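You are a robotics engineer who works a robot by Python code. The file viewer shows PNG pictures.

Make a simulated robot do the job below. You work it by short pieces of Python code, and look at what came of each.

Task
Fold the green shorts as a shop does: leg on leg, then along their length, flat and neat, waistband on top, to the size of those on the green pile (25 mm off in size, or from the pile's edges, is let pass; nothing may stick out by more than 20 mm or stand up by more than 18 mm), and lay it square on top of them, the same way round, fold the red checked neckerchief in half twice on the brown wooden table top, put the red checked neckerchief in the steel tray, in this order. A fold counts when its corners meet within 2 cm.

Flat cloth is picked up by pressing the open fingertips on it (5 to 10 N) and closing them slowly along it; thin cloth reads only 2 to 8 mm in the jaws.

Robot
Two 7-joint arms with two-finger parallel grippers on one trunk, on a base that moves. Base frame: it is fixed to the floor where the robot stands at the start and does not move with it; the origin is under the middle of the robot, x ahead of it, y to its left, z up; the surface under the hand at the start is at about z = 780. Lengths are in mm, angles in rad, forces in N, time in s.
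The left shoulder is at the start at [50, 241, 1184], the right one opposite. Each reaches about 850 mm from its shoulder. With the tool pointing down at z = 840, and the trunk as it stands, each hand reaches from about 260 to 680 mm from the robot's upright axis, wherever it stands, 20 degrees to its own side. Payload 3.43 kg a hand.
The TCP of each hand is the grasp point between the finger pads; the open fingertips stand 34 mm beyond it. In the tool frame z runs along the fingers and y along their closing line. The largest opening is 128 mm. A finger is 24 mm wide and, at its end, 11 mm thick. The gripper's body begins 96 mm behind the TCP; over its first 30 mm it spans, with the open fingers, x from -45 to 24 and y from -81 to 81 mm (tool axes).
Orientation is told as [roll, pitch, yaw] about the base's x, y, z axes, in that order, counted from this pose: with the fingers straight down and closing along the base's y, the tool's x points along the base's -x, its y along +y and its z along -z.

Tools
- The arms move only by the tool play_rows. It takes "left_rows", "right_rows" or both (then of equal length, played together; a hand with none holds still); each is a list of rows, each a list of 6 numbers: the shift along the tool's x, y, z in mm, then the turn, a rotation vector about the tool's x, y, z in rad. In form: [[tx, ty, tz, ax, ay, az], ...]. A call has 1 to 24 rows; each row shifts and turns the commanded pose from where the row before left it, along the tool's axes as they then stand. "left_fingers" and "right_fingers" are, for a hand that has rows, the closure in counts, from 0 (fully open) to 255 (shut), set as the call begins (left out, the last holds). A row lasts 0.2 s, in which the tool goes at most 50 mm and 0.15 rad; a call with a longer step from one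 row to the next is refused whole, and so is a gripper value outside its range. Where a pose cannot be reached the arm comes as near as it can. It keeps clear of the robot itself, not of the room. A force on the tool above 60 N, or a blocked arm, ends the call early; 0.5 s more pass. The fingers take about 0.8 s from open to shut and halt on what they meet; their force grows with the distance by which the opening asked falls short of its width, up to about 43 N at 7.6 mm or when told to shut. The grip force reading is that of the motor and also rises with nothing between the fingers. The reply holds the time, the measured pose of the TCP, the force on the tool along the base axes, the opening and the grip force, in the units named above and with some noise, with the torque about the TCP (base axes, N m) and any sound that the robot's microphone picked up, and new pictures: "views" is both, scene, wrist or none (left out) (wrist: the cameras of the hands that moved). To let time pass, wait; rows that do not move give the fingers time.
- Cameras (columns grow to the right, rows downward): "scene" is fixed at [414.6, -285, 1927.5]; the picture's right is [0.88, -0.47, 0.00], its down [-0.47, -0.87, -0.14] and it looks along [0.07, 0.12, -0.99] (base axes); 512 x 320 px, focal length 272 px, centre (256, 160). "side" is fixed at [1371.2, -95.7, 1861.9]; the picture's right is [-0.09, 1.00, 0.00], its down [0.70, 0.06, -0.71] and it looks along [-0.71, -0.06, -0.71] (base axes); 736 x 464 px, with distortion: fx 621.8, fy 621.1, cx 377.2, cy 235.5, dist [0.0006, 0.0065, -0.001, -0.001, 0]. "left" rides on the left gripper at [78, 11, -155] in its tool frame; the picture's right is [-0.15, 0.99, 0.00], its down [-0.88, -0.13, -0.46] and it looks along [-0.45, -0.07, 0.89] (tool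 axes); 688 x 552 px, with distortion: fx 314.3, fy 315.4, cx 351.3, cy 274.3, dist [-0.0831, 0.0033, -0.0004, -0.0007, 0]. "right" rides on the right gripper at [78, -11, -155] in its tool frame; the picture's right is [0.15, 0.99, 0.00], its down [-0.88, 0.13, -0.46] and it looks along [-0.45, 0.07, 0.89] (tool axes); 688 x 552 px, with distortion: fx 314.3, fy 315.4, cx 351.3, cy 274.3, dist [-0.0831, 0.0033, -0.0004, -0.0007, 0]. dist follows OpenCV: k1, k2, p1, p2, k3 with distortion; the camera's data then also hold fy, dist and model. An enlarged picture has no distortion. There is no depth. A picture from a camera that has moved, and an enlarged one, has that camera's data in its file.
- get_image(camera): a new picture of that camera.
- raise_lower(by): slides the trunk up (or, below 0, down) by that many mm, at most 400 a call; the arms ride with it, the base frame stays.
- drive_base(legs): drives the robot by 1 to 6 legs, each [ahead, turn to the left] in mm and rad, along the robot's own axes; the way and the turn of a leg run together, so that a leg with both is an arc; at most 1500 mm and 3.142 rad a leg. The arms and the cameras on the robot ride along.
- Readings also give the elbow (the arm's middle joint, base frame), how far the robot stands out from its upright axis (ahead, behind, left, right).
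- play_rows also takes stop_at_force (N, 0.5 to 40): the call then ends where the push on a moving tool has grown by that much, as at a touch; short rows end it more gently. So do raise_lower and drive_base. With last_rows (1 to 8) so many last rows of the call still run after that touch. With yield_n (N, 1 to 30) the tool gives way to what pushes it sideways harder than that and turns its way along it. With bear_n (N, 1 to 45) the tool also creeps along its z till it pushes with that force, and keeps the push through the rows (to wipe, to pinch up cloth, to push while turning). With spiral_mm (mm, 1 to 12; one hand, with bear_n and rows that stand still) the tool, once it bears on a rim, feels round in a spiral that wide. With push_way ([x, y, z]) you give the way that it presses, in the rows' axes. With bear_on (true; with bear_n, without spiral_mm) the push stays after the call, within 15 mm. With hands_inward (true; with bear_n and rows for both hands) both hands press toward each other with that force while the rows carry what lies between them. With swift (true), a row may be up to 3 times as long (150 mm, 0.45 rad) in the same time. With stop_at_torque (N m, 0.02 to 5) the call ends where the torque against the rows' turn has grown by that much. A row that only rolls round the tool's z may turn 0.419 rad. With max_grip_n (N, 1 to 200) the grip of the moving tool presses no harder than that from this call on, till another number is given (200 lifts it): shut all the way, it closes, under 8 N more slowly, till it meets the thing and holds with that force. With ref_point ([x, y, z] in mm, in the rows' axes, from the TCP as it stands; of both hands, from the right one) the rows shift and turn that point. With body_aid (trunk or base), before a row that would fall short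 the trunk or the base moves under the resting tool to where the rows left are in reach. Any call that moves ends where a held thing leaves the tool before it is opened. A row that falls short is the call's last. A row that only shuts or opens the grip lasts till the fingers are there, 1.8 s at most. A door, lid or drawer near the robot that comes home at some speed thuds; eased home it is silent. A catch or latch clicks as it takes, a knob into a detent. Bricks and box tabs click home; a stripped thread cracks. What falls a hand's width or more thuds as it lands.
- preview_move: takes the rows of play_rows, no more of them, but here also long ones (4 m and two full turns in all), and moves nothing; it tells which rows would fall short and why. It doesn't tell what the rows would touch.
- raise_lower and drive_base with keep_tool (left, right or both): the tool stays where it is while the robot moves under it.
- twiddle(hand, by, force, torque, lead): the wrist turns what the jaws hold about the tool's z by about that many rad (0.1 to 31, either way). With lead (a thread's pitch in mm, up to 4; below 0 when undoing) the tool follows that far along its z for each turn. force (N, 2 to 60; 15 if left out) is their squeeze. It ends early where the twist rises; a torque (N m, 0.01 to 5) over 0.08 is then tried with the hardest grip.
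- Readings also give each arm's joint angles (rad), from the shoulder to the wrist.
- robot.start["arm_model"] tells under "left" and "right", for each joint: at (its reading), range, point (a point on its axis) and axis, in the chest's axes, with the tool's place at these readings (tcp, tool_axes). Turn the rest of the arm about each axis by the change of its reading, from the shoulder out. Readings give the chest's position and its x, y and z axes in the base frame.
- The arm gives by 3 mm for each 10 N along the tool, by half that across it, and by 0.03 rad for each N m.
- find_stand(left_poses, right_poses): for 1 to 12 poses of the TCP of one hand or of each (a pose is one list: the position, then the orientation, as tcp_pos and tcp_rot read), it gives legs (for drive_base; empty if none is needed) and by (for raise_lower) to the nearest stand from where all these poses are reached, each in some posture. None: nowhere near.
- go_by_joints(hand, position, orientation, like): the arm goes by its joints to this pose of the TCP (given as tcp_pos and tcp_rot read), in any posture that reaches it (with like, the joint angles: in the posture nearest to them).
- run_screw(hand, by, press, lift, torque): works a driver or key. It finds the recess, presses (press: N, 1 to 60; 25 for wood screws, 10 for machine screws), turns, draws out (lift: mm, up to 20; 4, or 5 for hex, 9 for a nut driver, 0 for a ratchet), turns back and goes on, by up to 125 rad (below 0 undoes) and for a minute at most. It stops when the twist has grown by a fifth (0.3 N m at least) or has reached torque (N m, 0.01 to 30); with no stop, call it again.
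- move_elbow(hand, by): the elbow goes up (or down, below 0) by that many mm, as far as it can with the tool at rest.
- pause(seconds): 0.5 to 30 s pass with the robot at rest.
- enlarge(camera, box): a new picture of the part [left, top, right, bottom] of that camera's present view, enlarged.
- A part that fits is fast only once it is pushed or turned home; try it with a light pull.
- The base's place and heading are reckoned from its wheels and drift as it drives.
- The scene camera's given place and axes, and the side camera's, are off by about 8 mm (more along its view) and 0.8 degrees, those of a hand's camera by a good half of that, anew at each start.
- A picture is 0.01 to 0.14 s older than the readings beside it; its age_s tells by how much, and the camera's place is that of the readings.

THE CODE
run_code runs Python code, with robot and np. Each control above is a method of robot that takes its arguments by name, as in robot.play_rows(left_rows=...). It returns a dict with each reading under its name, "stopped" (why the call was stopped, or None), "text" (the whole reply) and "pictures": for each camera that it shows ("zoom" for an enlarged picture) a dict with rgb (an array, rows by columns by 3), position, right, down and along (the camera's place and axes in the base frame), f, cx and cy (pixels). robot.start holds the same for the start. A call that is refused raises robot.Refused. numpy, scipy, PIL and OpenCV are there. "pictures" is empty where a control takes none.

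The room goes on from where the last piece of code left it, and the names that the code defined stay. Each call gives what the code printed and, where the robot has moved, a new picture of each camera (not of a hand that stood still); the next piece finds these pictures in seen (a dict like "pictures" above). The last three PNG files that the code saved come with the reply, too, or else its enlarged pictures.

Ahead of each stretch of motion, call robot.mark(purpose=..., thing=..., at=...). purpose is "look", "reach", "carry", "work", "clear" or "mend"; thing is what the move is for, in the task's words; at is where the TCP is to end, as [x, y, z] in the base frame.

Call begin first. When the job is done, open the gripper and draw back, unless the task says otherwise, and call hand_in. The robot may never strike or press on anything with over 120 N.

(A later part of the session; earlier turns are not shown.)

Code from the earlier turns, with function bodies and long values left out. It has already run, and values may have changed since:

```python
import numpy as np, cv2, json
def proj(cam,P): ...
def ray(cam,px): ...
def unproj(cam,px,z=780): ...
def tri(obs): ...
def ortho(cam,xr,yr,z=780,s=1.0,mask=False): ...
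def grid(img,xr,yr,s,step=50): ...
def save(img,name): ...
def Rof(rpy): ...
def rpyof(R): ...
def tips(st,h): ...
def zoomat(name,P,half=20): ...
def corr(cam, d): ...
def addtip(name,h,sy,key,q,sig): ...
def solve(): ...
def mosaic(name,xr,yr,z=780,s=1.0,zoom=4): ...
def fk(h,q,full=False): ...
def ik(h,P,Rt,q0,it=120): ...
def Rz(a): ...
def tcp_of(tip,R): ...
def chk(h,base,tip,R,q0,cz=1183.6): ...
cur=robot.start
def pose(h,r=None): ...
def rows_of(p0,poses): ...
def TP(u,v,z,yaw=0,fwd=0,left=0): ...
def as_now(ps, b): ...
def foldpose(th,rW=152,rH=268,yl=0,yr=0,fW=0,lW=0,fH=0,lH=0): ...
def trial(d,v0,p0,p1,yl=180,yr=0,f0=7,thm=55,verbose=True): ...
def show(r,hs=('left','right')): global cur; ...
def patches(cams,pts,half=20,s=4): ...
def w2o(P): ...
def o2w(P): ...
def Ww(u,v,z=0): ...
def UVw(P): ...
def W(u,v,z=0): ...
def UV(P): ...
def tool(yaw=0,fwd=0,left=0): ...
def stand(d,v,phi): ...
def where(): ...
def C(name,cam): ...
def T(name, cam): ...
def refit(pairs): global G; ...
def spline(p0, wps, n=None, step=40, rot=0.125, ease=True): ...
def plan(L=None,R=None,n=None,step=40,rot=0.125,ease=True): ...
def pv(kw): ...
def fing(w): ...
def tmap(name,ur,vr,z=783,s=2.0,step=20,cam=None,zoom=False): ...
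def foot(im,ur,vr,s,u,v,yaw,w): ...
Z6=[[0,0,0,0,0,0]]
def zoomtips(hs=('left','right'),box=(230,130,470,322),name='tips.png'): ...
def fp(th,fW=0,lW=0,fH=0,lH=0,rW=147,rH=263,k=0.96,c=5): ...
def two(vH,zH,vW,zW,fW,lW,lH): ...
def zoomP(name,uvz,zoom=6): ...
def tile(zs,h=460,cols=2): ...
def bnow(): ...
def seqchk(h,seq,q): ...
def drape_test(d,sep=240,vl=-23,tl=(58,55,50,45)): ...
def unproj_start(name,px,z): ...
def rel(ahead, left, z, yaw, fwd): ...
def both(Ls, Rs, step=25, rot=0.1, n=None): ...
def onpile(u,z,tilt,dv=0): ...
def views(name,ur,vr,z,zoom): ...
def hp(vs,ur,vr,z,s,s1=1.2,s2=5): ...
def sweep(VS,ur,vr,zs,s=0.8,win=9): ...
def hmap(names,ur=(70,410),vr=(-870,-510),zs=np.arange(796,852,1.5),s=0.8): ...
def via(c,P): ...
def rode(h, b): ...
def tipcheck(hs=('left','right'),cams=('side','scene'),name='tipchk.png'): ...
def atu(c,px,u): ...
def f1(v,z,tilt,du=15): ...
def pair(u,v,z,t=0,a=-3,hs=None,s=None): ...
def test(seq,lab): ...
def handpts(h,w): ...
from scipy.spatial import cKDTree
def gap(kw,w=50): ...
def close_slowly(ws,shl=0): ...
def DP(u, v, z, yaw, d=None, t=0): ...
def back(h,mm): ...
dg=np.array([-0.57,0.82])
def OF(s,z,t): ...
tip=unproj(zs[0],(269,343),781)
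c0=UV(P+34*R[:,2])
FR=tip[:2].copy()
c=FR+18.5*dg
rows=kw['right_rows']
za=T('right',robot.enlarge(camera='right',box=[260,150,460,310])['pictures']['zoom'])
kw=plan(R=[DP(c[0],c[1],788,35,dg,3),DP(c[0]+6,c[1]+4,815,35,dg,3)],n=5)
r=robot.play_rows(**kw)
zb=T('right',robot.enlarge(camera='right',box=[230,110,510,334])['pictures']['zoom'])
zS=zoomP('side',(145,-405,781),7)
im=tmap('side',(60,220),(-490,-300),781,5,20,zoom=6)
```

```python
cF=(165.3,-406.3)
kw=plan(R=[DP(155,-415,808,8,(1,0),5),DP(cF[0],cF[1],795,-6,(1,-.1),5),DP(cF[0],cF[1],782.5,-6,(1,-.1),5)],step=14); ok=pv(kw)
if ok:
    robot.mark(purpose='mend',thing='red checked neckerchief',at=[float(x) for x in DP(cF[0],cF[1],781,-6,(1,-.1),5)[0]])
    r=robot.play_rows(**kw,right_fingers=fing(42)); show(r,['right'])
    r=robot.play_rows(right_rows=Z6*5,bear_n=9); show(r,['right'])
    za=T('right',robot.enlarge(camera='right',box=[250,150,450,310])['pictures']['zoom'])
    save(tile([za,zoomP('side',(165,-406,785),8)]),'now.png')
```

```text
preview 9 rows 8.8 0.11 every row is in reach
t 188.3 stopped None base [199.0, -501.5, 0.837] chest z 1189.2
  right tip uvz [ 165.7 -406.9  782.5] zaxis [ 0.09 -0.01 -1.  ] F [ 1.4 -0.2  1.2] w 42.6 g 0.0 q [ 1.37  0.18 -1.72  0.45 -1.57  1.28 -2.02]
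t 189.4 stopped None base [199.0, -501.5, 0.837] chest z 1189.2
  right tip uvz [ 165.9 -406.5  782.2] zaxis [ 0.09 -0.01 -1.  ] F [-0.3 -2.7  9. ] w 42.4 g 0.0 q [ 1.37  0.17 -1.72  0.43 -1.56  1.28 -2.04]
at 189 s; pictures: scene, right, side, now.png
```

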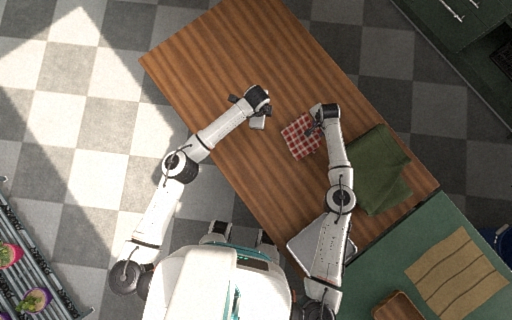

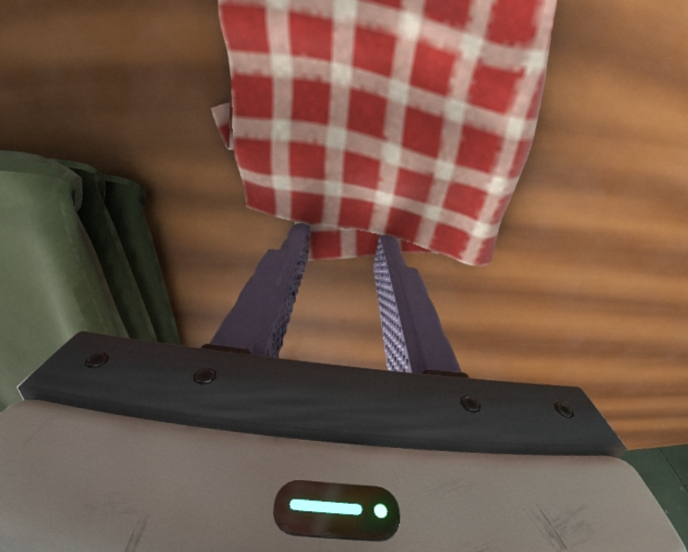

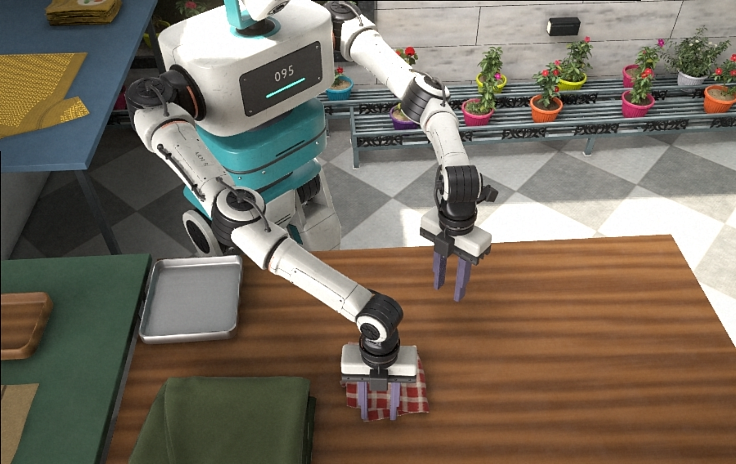

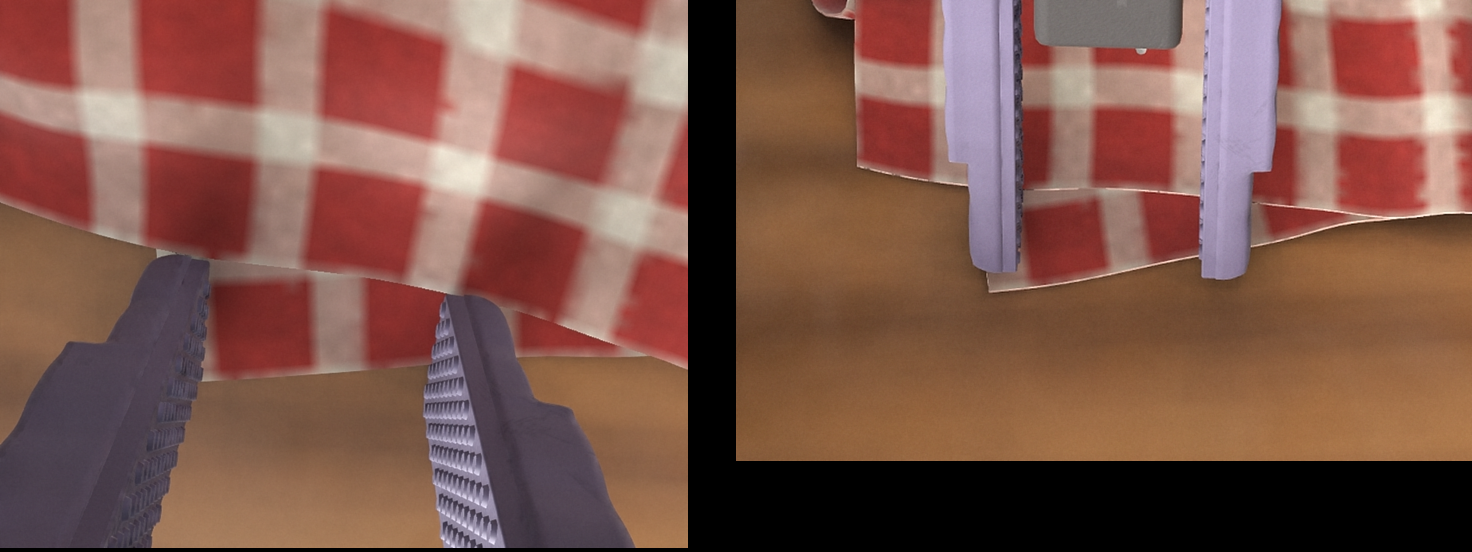

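```python
zz=[]
for w in(34,25,17,11):
    r=robot.play_rows(right_rows=Z6,right_fingers=fing(w),bear_n=9)
    if w in(25,11):
        zz+= [T('right',robot.enlarge(camera='right',box=[250,150,450,310])['pictures']['zoom']),zoomP('side',(165,-406,785),8)]
show(r,['right'])
save(tile(zz),'now.png')
```

```text
t 192.4 stopped None base [199.0, -501.5, 0.837] chest z 1189.2
  right tip uvz [ 166.1 -405.4  782.4] zaxis [ 0.09 -0.01 -1.  ] F [ 1.3 -2.1  8.7] w 10.4 g 2.5 q [ 1.37  0.17 -1.72  0.43 -1.57  1.27 -2.03]
at 192 s; pictures: scene, right, side, now.png
```

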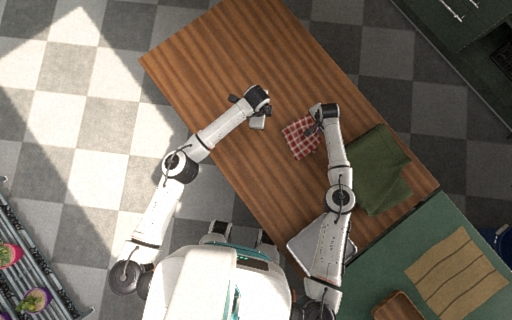

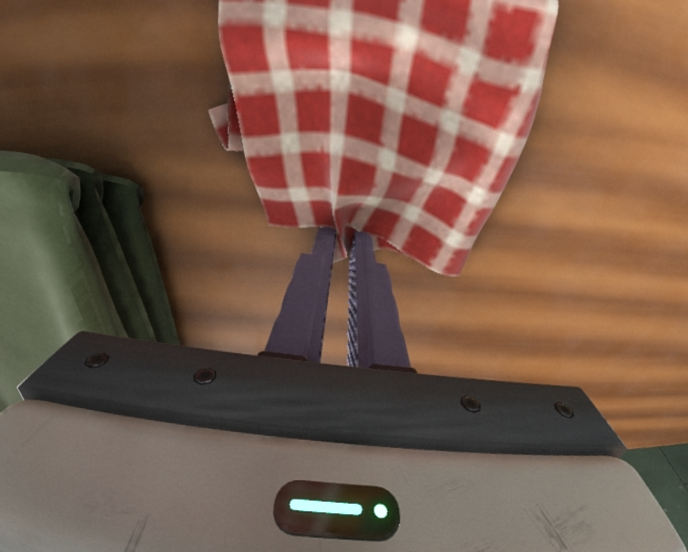

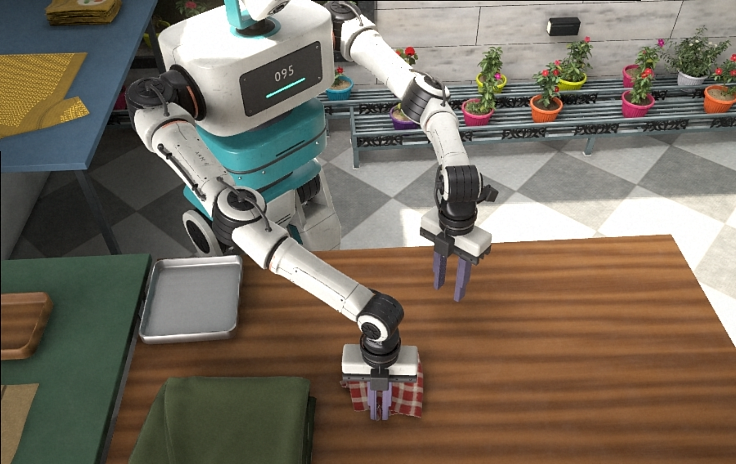

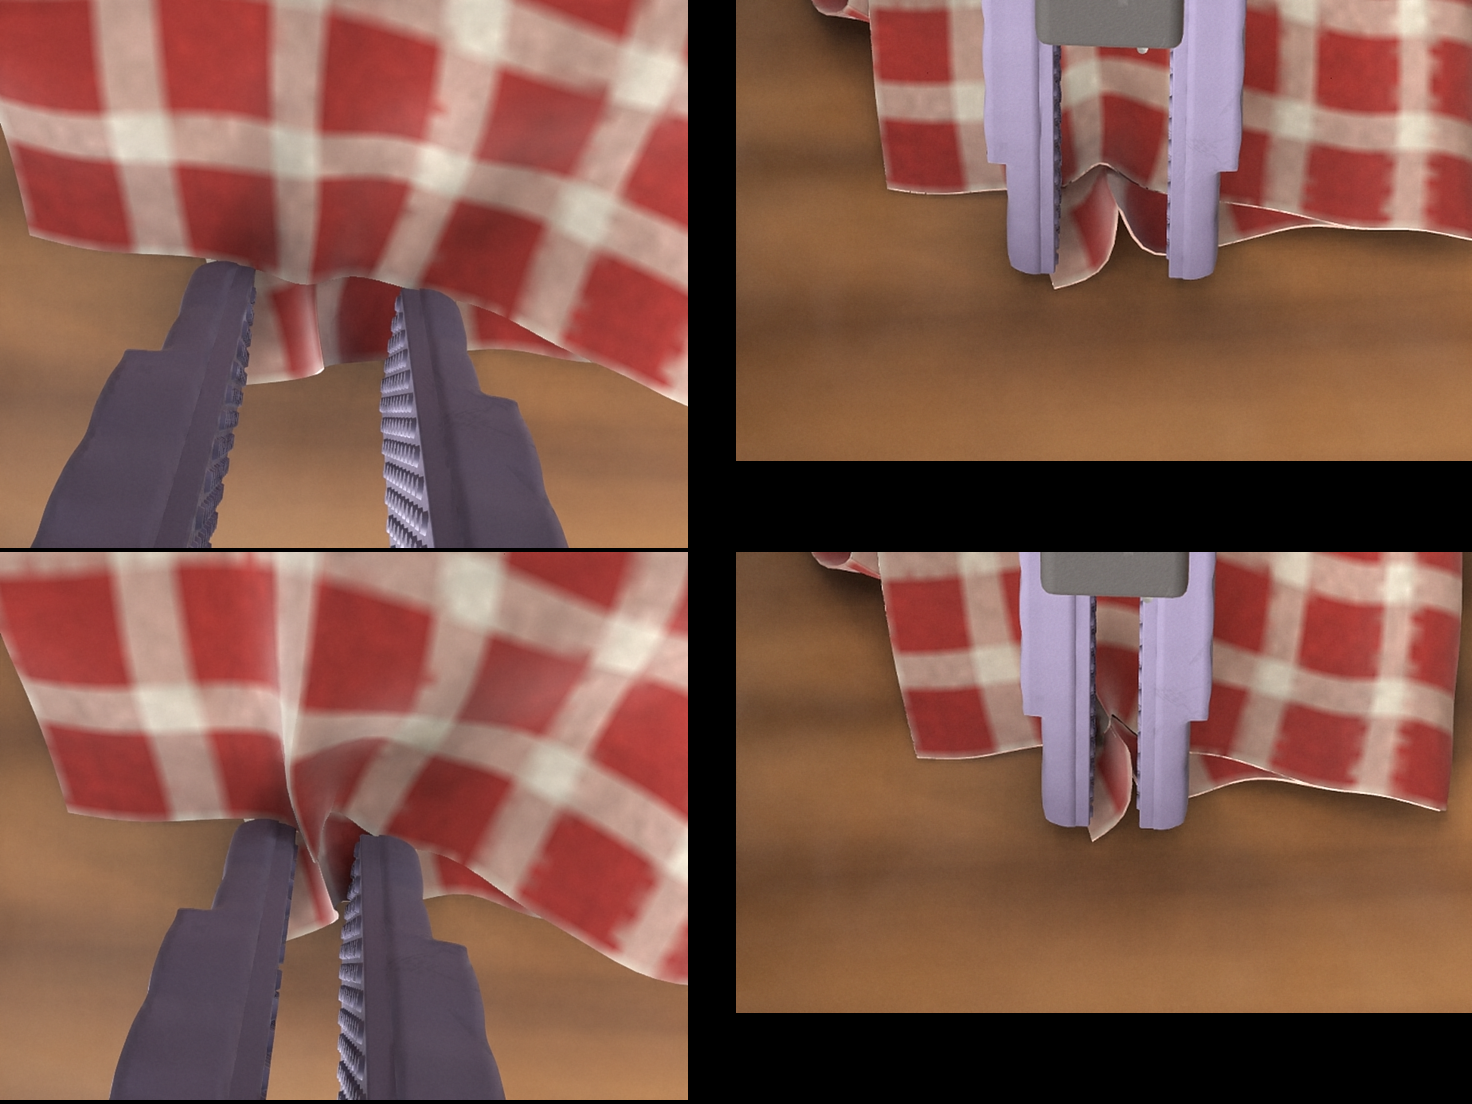

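```python
P,R=pose('right')
def intool(uvz): return (R.T@(W(*uvz)-P)).round(1)
a=tri([(zz[2],(315,858-552)),(zz[3],(1113-736,716-552))]); b=tri([(zz[2],(338,915-552)),(zz[3],(1131-736,768-552))])
print(a.round(1),intool(a),b.round(1),intool(b))
z1=T('right',robot.enlarge(camera='right',box=[290,195,405,287])['pictures']['zoom']); z2=zoomP('side',(160,-406,790),14)
save(tile([z1,z2]),'now.png')
```

```text
[ 153.4 -405.3  795.9] [11.3 -1.3 19.5] [ 165.9 -401.4  793.1] [-0.3  3.9 23.4]
at 192 s; pictures: now.png
```

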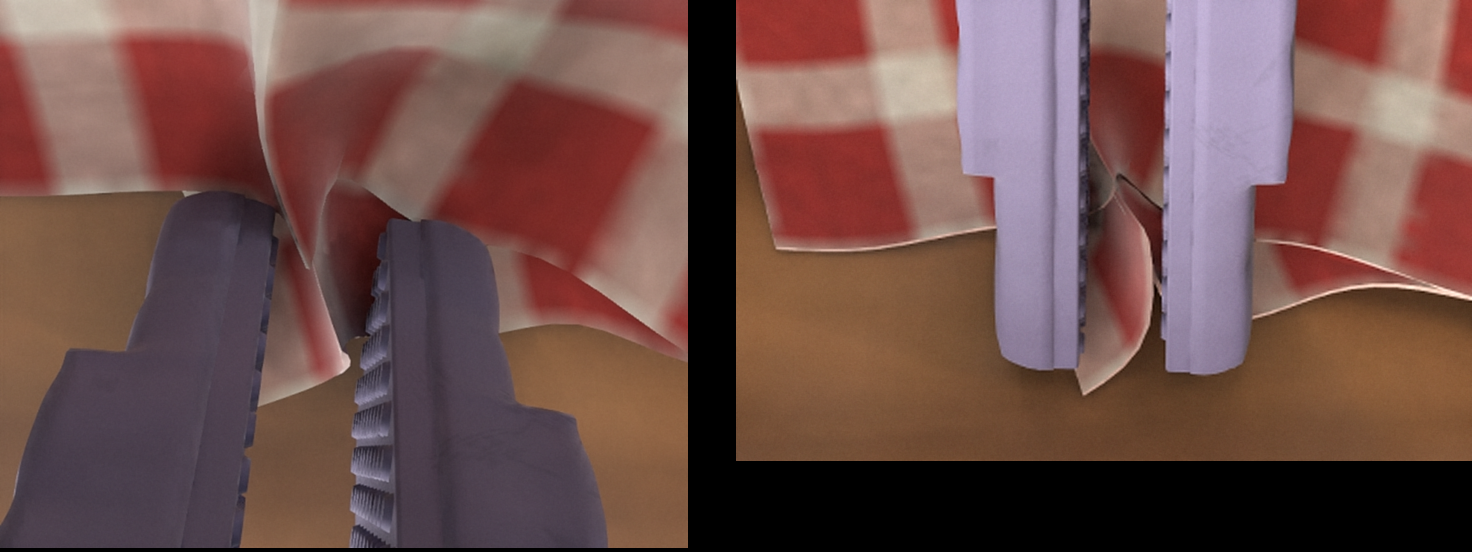

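```python
r=robot.play_rows(right_rows=Z6*3,right_fingers=255,bear_n=8); show(r,['right'])
kw=plan(R=[DP(cF[0],cF[1],790,-6,(1,-.1),5),DP(cF[0]-8,cF[1],830,-6,(1,-.1),8)],n=6)
r=robot.play_rows(**kw); show(r,['right'])
zb=T('right',robot.enlarge(camera='right',box=[230,110,470,302])['pictures']['zoom'])
save(tile([zb,zoomP('side',(150,-406,810),7)]),'now.png')
```

```text
t 198.0 stopped None base [199.0, -501.5, 0.837] chest z 1189.2
  right tip uvz [ 166.3 -405.8  782.4] zaxis [ 0.08 -0.01 -1.  ] F [ 2.2 -1.9  8.1] w 2.6 g 7.9 q [ 1.37  0.15 -1.72  0.4  -1.56  1.28 -2.05]
t 199.6 stopped None base [199.0, -501.5, 0.837] chest z 1189.2
  right tip uvz [ 157.1 -407.1  824.5] zaxis [ 0.14 -0.02 -0.99] F [ 0.8 -1.2 -0.3] w 2.2 g 7.2 q [ 1.47  0.29 -1.76  0.75 -1.62  1.32 -1.84]
at 200 s; pictures: scene, right, side, now.png
```

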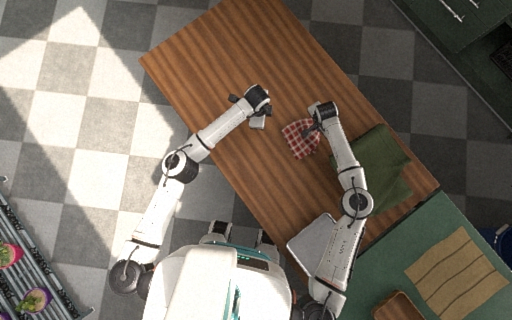

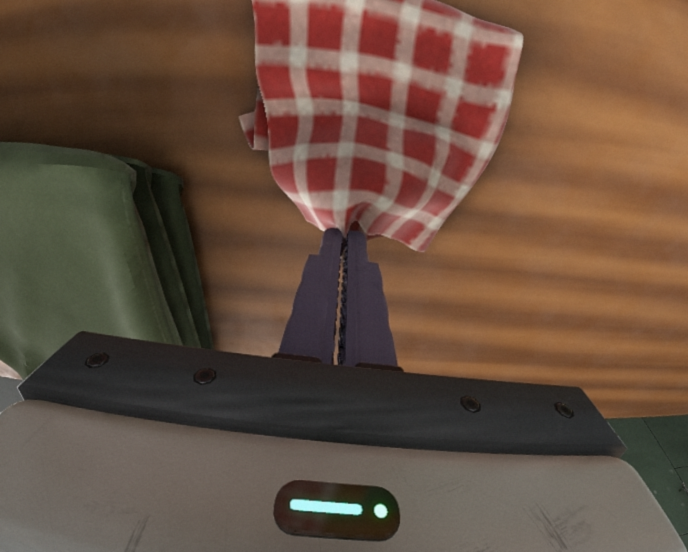

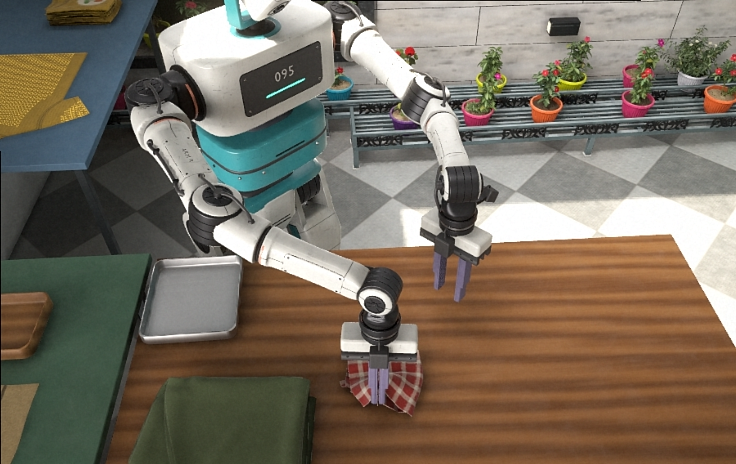

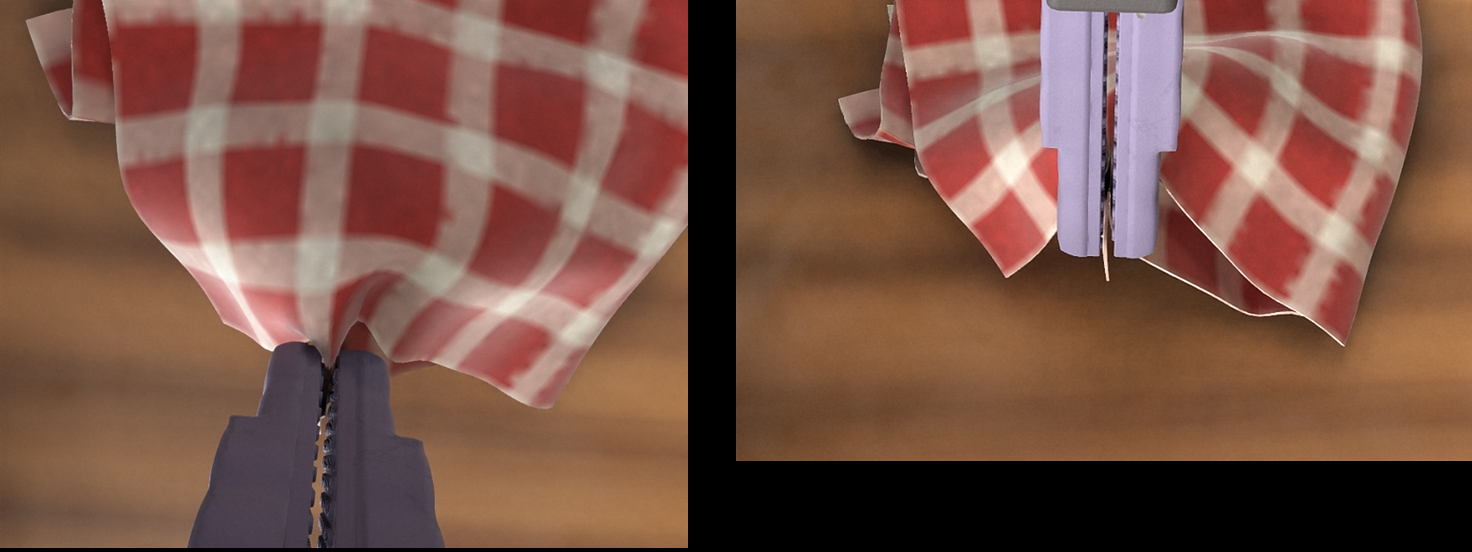

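```python
kw=plan(R=[DP(135,-415,890,-6,(1,-.1),10),DP(95,-435,985,-6,(1,-.1),15)],step=28); ok=pv(kw)
if ok:
    robot.mark(purpose='mend',thing='red checked neckerchief',at=[float(x) for x in DP(95,-435,985,-6,(1,-.1),15)[0]])
    r=robot.play_rows(**kw); show(r,['right'])
    zb=T('right',robot.enlarge(camera='right',box=[200,100,500,340])['pictures']['zoom'])
    save(tile([zb,zoomP('side',(90,-430,890),3.5)]),'now.png')
```

```text
preview 8 rows 25.5 0.021 every row is in reach
t 201.7 stopped None base [199.0, -501.5, 0.837] chest z 1189.2
  right tip uvz [  94.1 -435.9  984.7] zaxis [ 0.26 -0.03 -0.96] F [ 1.4  0.2 -1.7] w 2.2 g 7.7 q [ 1.79  0.51 -1.73  1.41 -1.64  1.58 -1.44]
at 202 s; pictures: scene, right, side, now.png
```

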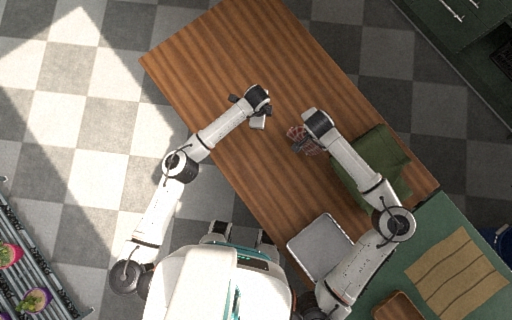

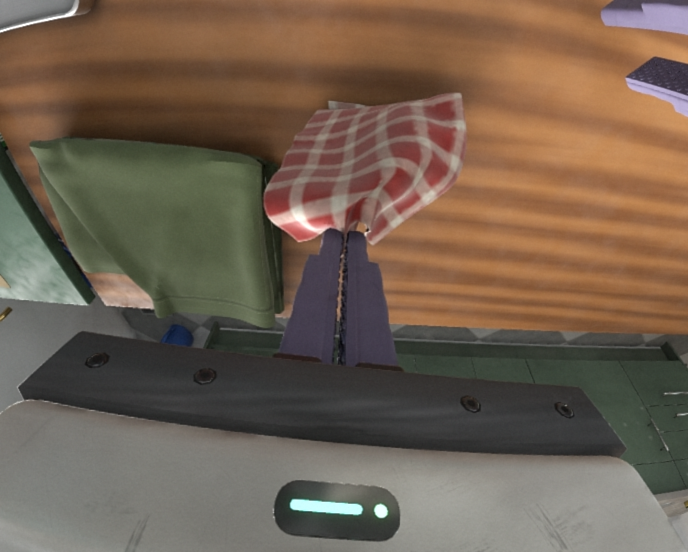

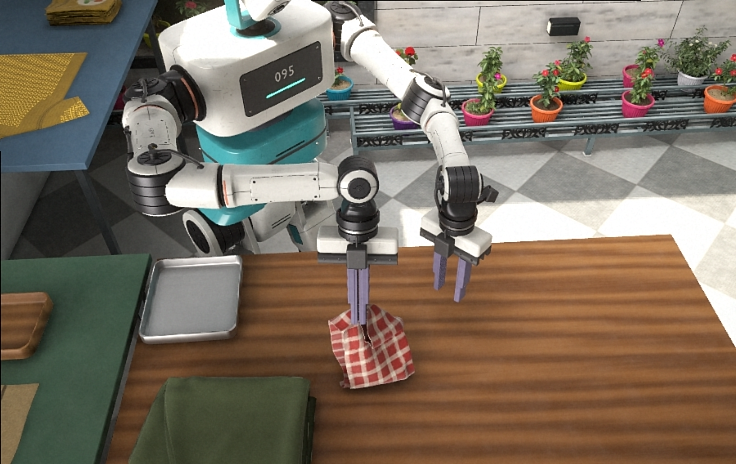

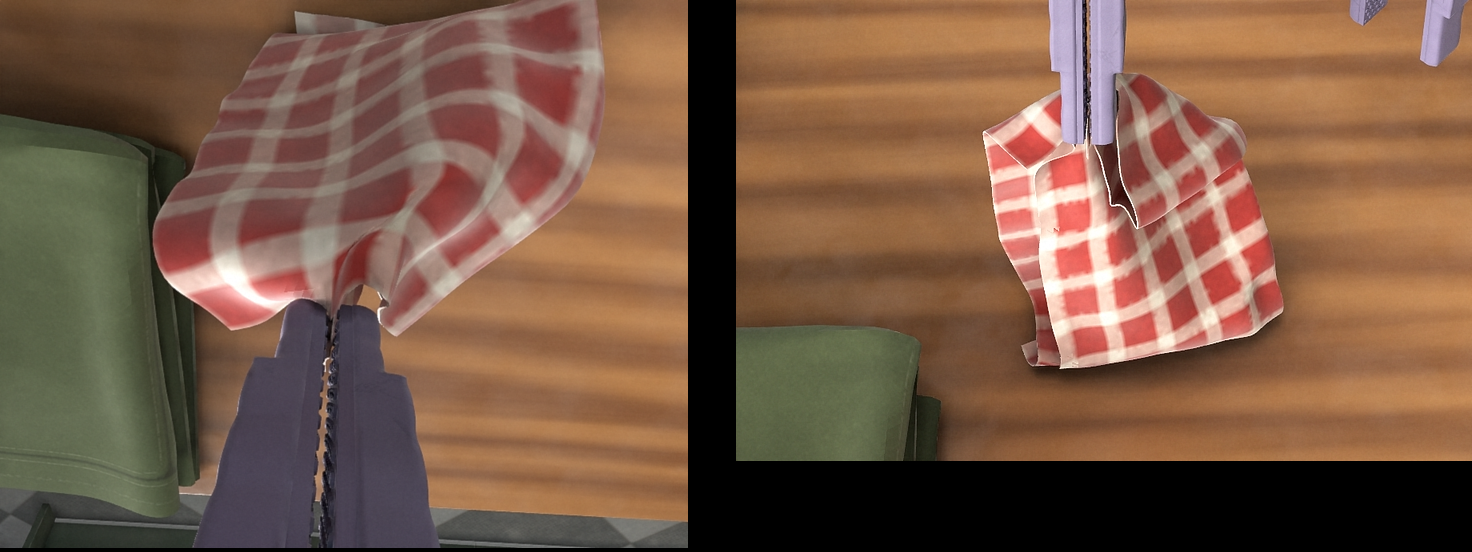

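```python
for t in(15,25,35):
    Rw=[DP(60,-440,1085,-6,(1,-.1),t),DP(-60,-435,1125,-3,(1,0),t),DP(-190,-425,1120,0,(1,0),t)]
    Lw=[DP(-100,-170,900,-45),DP(-160,-130,900,-50)]
    kw=plan(L=Lw,R=Rw,step=35); print(t); pv(kw); print(gap(kw,38))
print(cur['trunk travel left (down, up)'])
```

```text
15
preview 13 rows 37.1 0.019 every row is in reach
[ 86.  94. 103. 111. 116. 116. 119. 128. 137. 144. 150. 155. 159.]
25
preview 13 rows 36.6 0.047 every row is in reach
[ 81.  84.  86.  91. 100. 107. 115. 128. 137. 146. 153. 159. 165.]
35
preview 13 rows 36.0 0.097 every row is in reach
[ 76.  74.  72.  76.  89. 102. 115. 129. 139. 148. 157. 165. 172.]
[-360.0, 41.0]
at 202 s; pictures: scene, side
```

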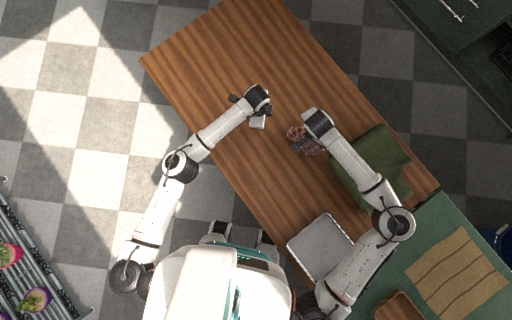

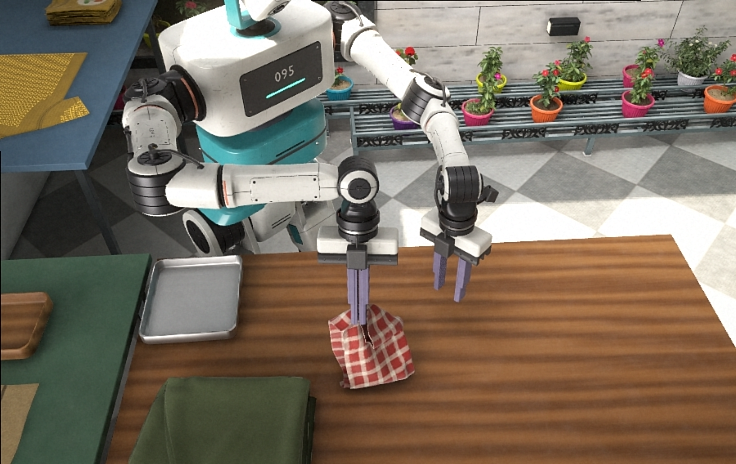

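```python
t=35
Rw=[DP(60,-440,1085,-6,(1,-.1),25),DP(-60,-435,1122,-3,(1,0),t),DP(-185,-425,1112,0,(1,0),t)]
Lw=[DP(-100,-190,900,-55),DP(-150,-170,900,-70)]
kw=plan(L=Lw,R=Rw,step=28); ok=pv(kw); print(gap(kw,38))
if ok:
    robot.mark(purpose='mend',thing='red checked neckerchief',at=[float(x) for x in Rw[-1][0]])
    r=robot.play_rows(**kw); show(r)
    zb=T('right',robot.enlarge(camera='right',box=[160,0,560,320])['pictures']['zoom'])
    zs=[zoomP('side',(-185,-425,950),3),zoomP('scene',(-185,-425,900),3)]
    save(tile([zb]+zs),'now.png')
```

```text
preview 16 rows 29.8 0.047 every row is in reach
[ 80.  82.  84.  85.  88.  90.  91.  94.  99. 106. 111. 116. 121. 125. 130. 134.]
t 206.1 stopped None base [199.0, -501.5, 0.837] chest z 1189.3
  left tip uvz [-150.4 -169.6  900.2] zaxis [ 0.  0. -1.] F [ 0.7 -0.3  1.4] w 38.2 g 0.1 q [ 1.32  0.38 -1.19  1.2  -1.9   1.75  1.96]
  right tip uvz [-184.8 -425.7 1112. ] zaxis [ 0.57 -0.01 -0.82] F [ 2.1 -0.7  0.1] w 2.2 g 7.7 q [ 2.37 -0.04 -1.72  1.8  -1.22  1.72 -0.74]
at 206 s; pictures: scene, right, left, side, now.png
```

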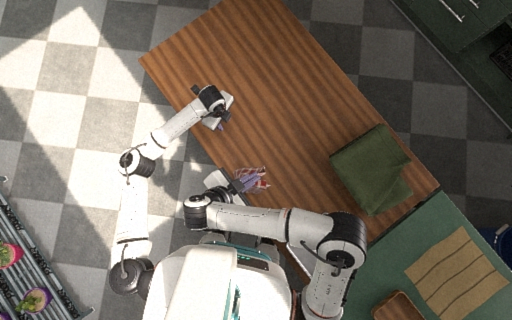

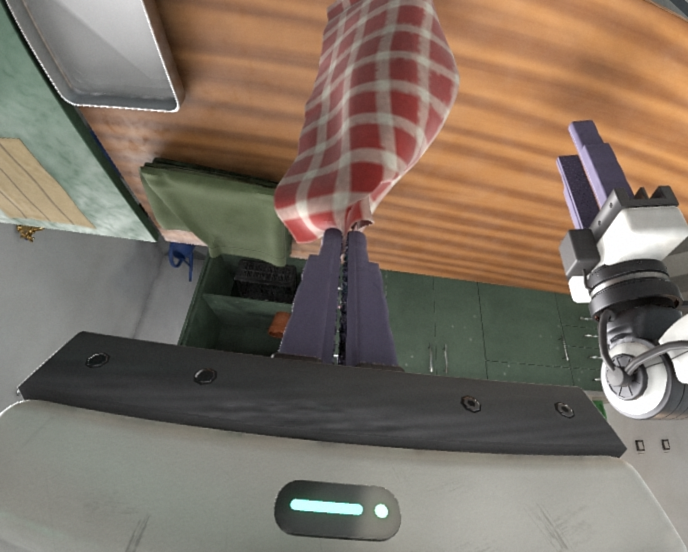

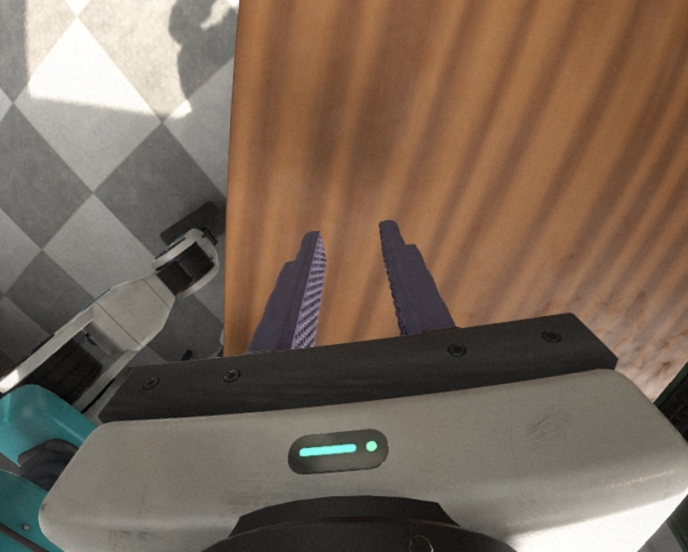

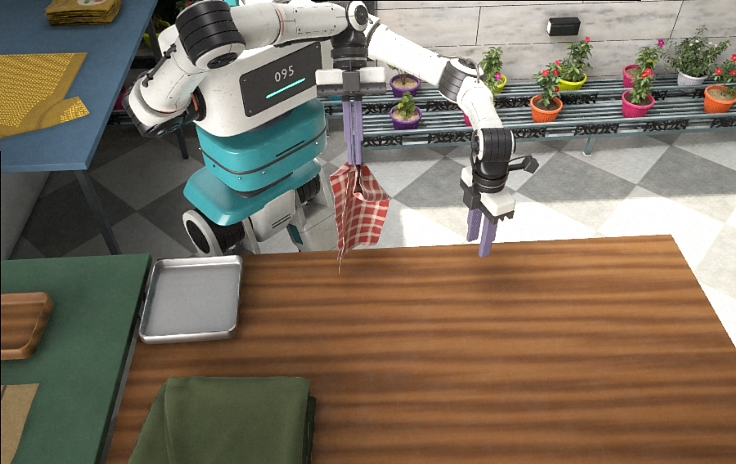

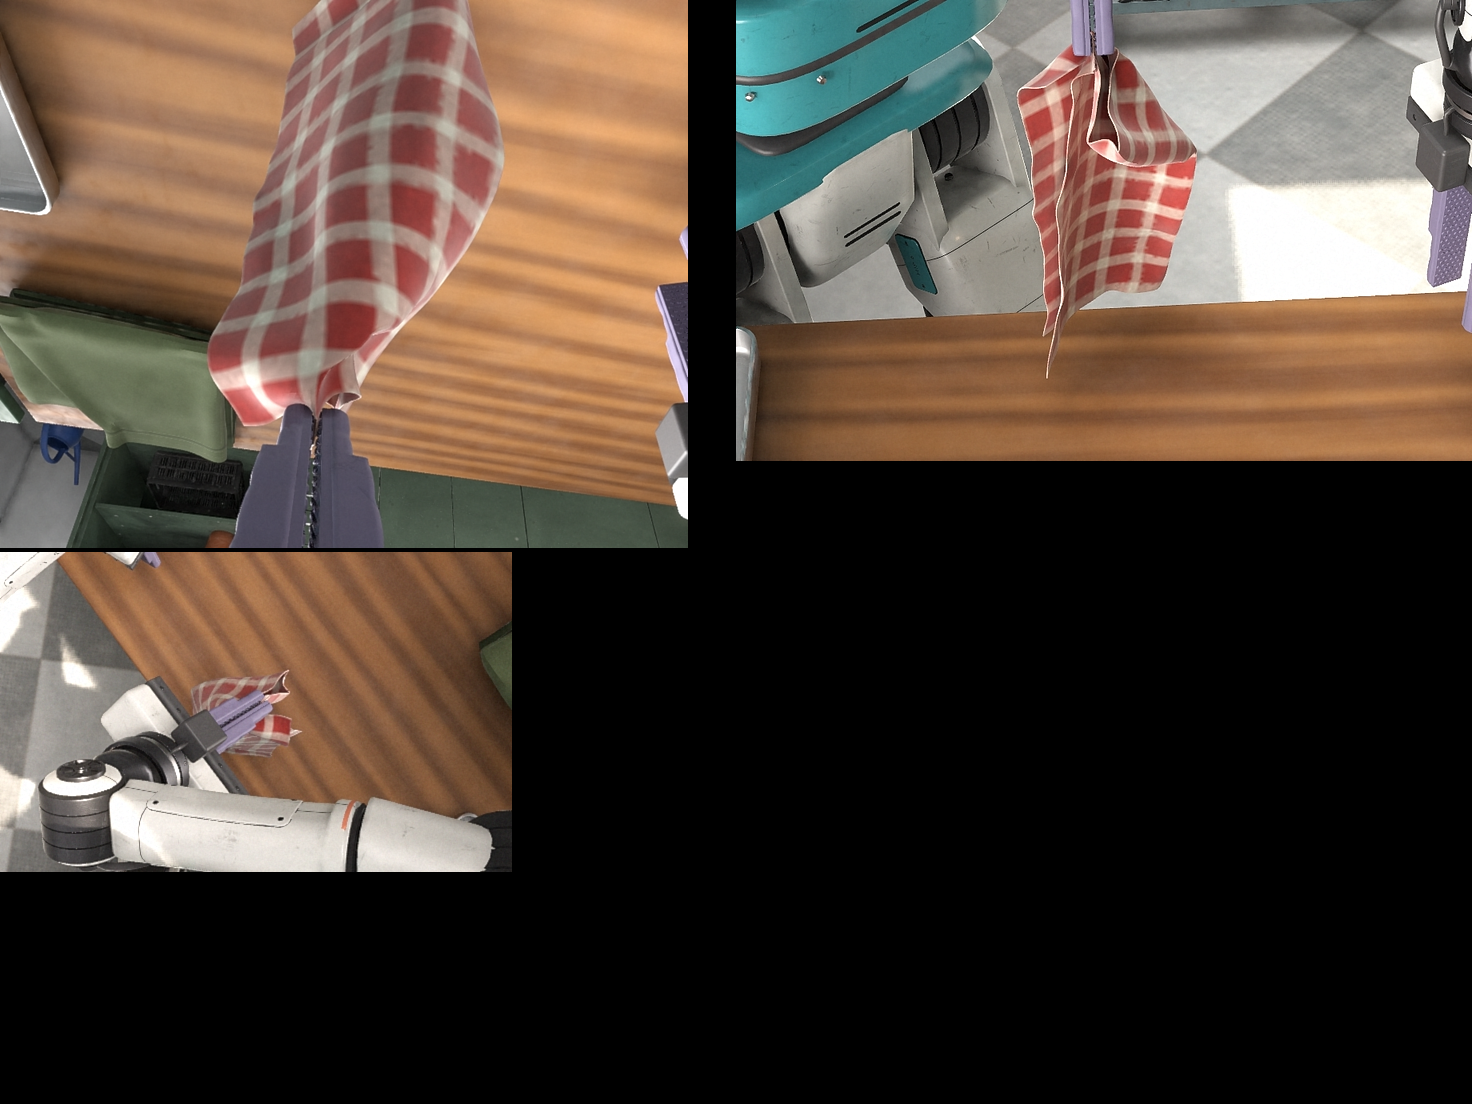

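```python
zs=[zoomP('side',(-185,-440,850),6),zoomP('scene',(-185,-440,850),8),zoomP('side',(-185,-430,1060),6)]
zb=T('right',robot.enlarge(camera='right',box=[260,0,480,176])['pictures']['zoom'])
save(tile(zs+[zb]),'now.png')
```

```text
at 210 s; pictures: now.png
```

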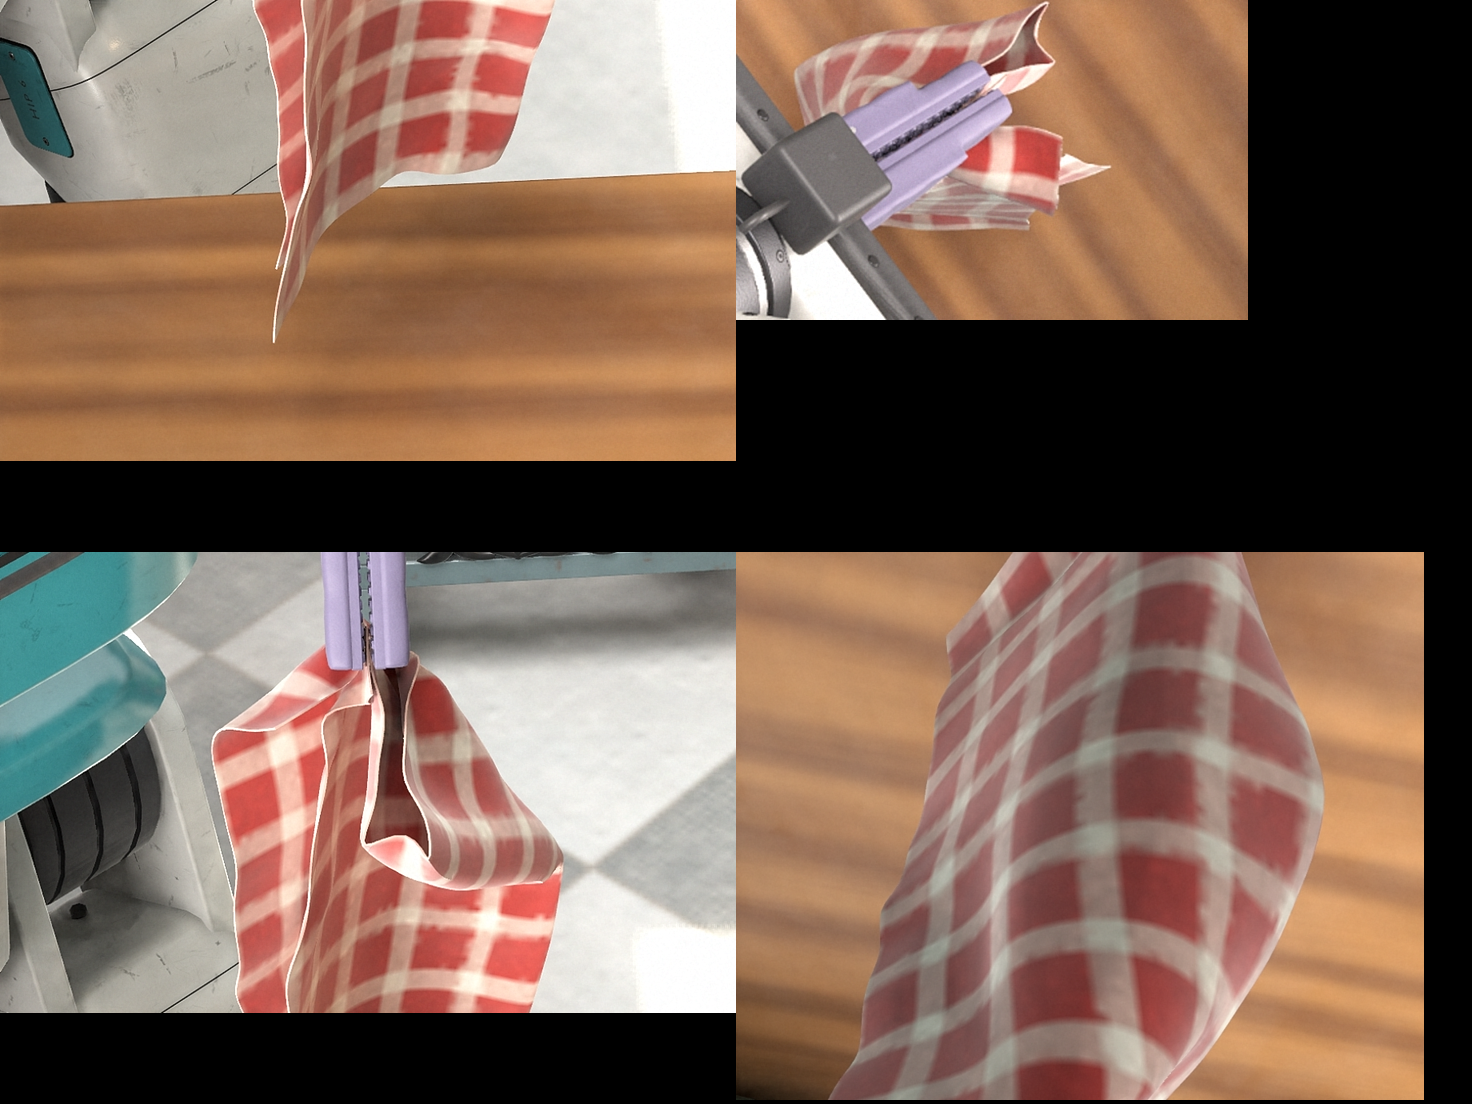

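```python
zs=[zoomP('side',(-185,-440,850),6),zoomP('scene',(-185,-440,850),8)]
save(tile(zs),'now.png')
NL=tri([(zs[0],(274,342)),(zs[1],(1110-736,167))]); NR=tri([(zs[0],(277,268)),(zs[1],(1030-736,222))])
print(NL.round(0),proj(zs[0],NL),proj(zs[1],NL)); print(NR.round(0),proj(zs[0],NR),proj(zs[1],NR),proj(zb,NR))
```

```text
[-141. -478.  841.] [275.95 341.85] [374.79 168.05]
[-189. -476.  829.] [280.6 267.7] [295.6  224.02] [203.79  99.78]
at 213 s; pictures: now.png
```

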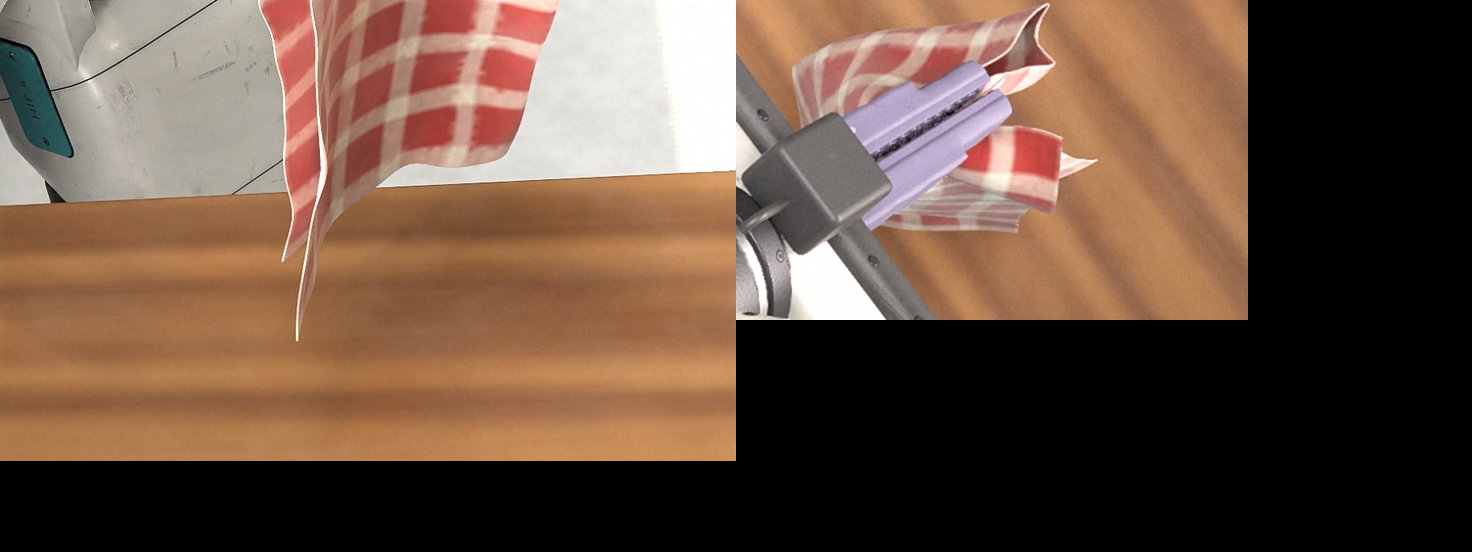

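```python
def YP(u,v,z,yaw,t): a=np.radians(yaw); return DP(u,v,z,yaw,(np.cos(a),np.sin(a)),t)
Rw=[YP(-165,-405,1074,-45,24)]
kw=plan(R=Rw,step=20,rot=0.08); ok=pv(kw)
print(gap(dict(left_rows=Z6*len(kw['right_rows']),right_rows=kw['right_rows']),38))
```

```text
preview 13 rows 5.0 0.073 every row is in reach
[128. 122. 116. 110. 104.  98.  90.  81.  73.  66.  60.  56.  54.]
at 215 s; pictures: scene, side
```

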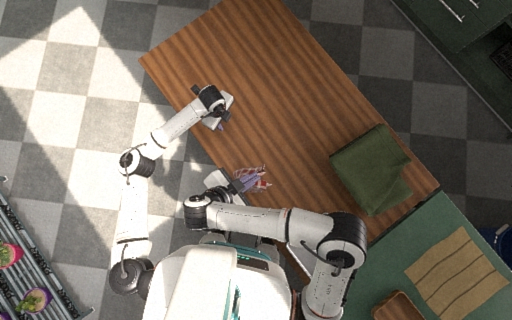

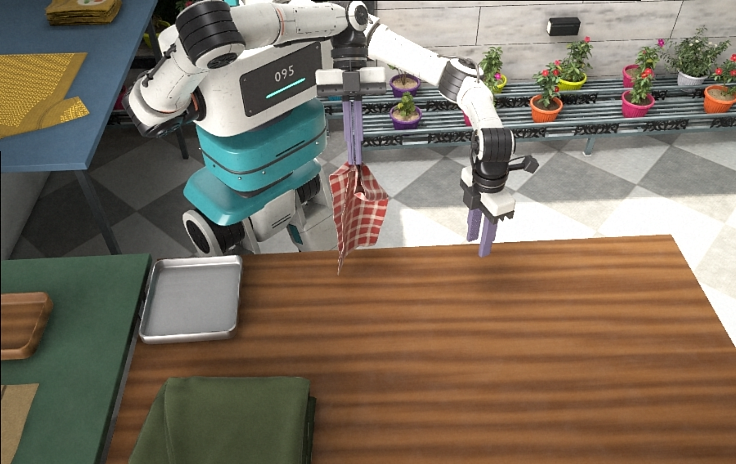

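```python
def armgap(ps,h='right',w=2):
    o='left' if h=='right' else 'right'
    Q=handpts(h,w)@ps[1].T+ps[0]; P,R=pose(o); wr=P-300*R[:,2]; el=np.array(cur[o+'_elbow'])
    S=np.linspace(el,wr,30); return cKDTree(S).query(Q)[0].min()
print(UV(cur['left_elbow']).round(0),armgap(Rw[0]))
Rw=[YP(-160,-420,1074,-45,24)]; print(armgap(Rw[0]))
kw=plan(R=Rw,step=20,rot=0.08); ok=pv(kw)
if ok and armgap(Rw[0])>85:
    robot.mark(purpose='mend',thing='red checked neckerchief',at=[float(x) for x in Rw[-1][0]])
    r=robot.play_rows(**kw); show(r,['right'])
    zb=T('right',robot.enlarge(camera='right',box=[160,0,560,320])['pictures']['zoom'])
    zs=[zoomP('side',(-180,-430,880),4),zoomP('scene',(-180,-430,830),5)]
    save(tile([zb]+zs),'now.png')
```

```text
[-448. -178. 1124.] 105.24226710854036
119.28510563881
preview 13 rows 4.6 0.073 every row is in reach
t 218.1 stopped None base [199.0, -501.5, 0.837] chest z 1189.8
  right tip uvz [-160.  -419.6 1073.5] zaxis [ 0.28 -0.3  -0.91] F [-0.2 -2.   1.9] w 2.2 g 7.0 q [ 2.22 -0.06 -1.9   1.44 -1.    1.76 -0.34]
at 218 s; pictures: scene, right, side, now.png
```

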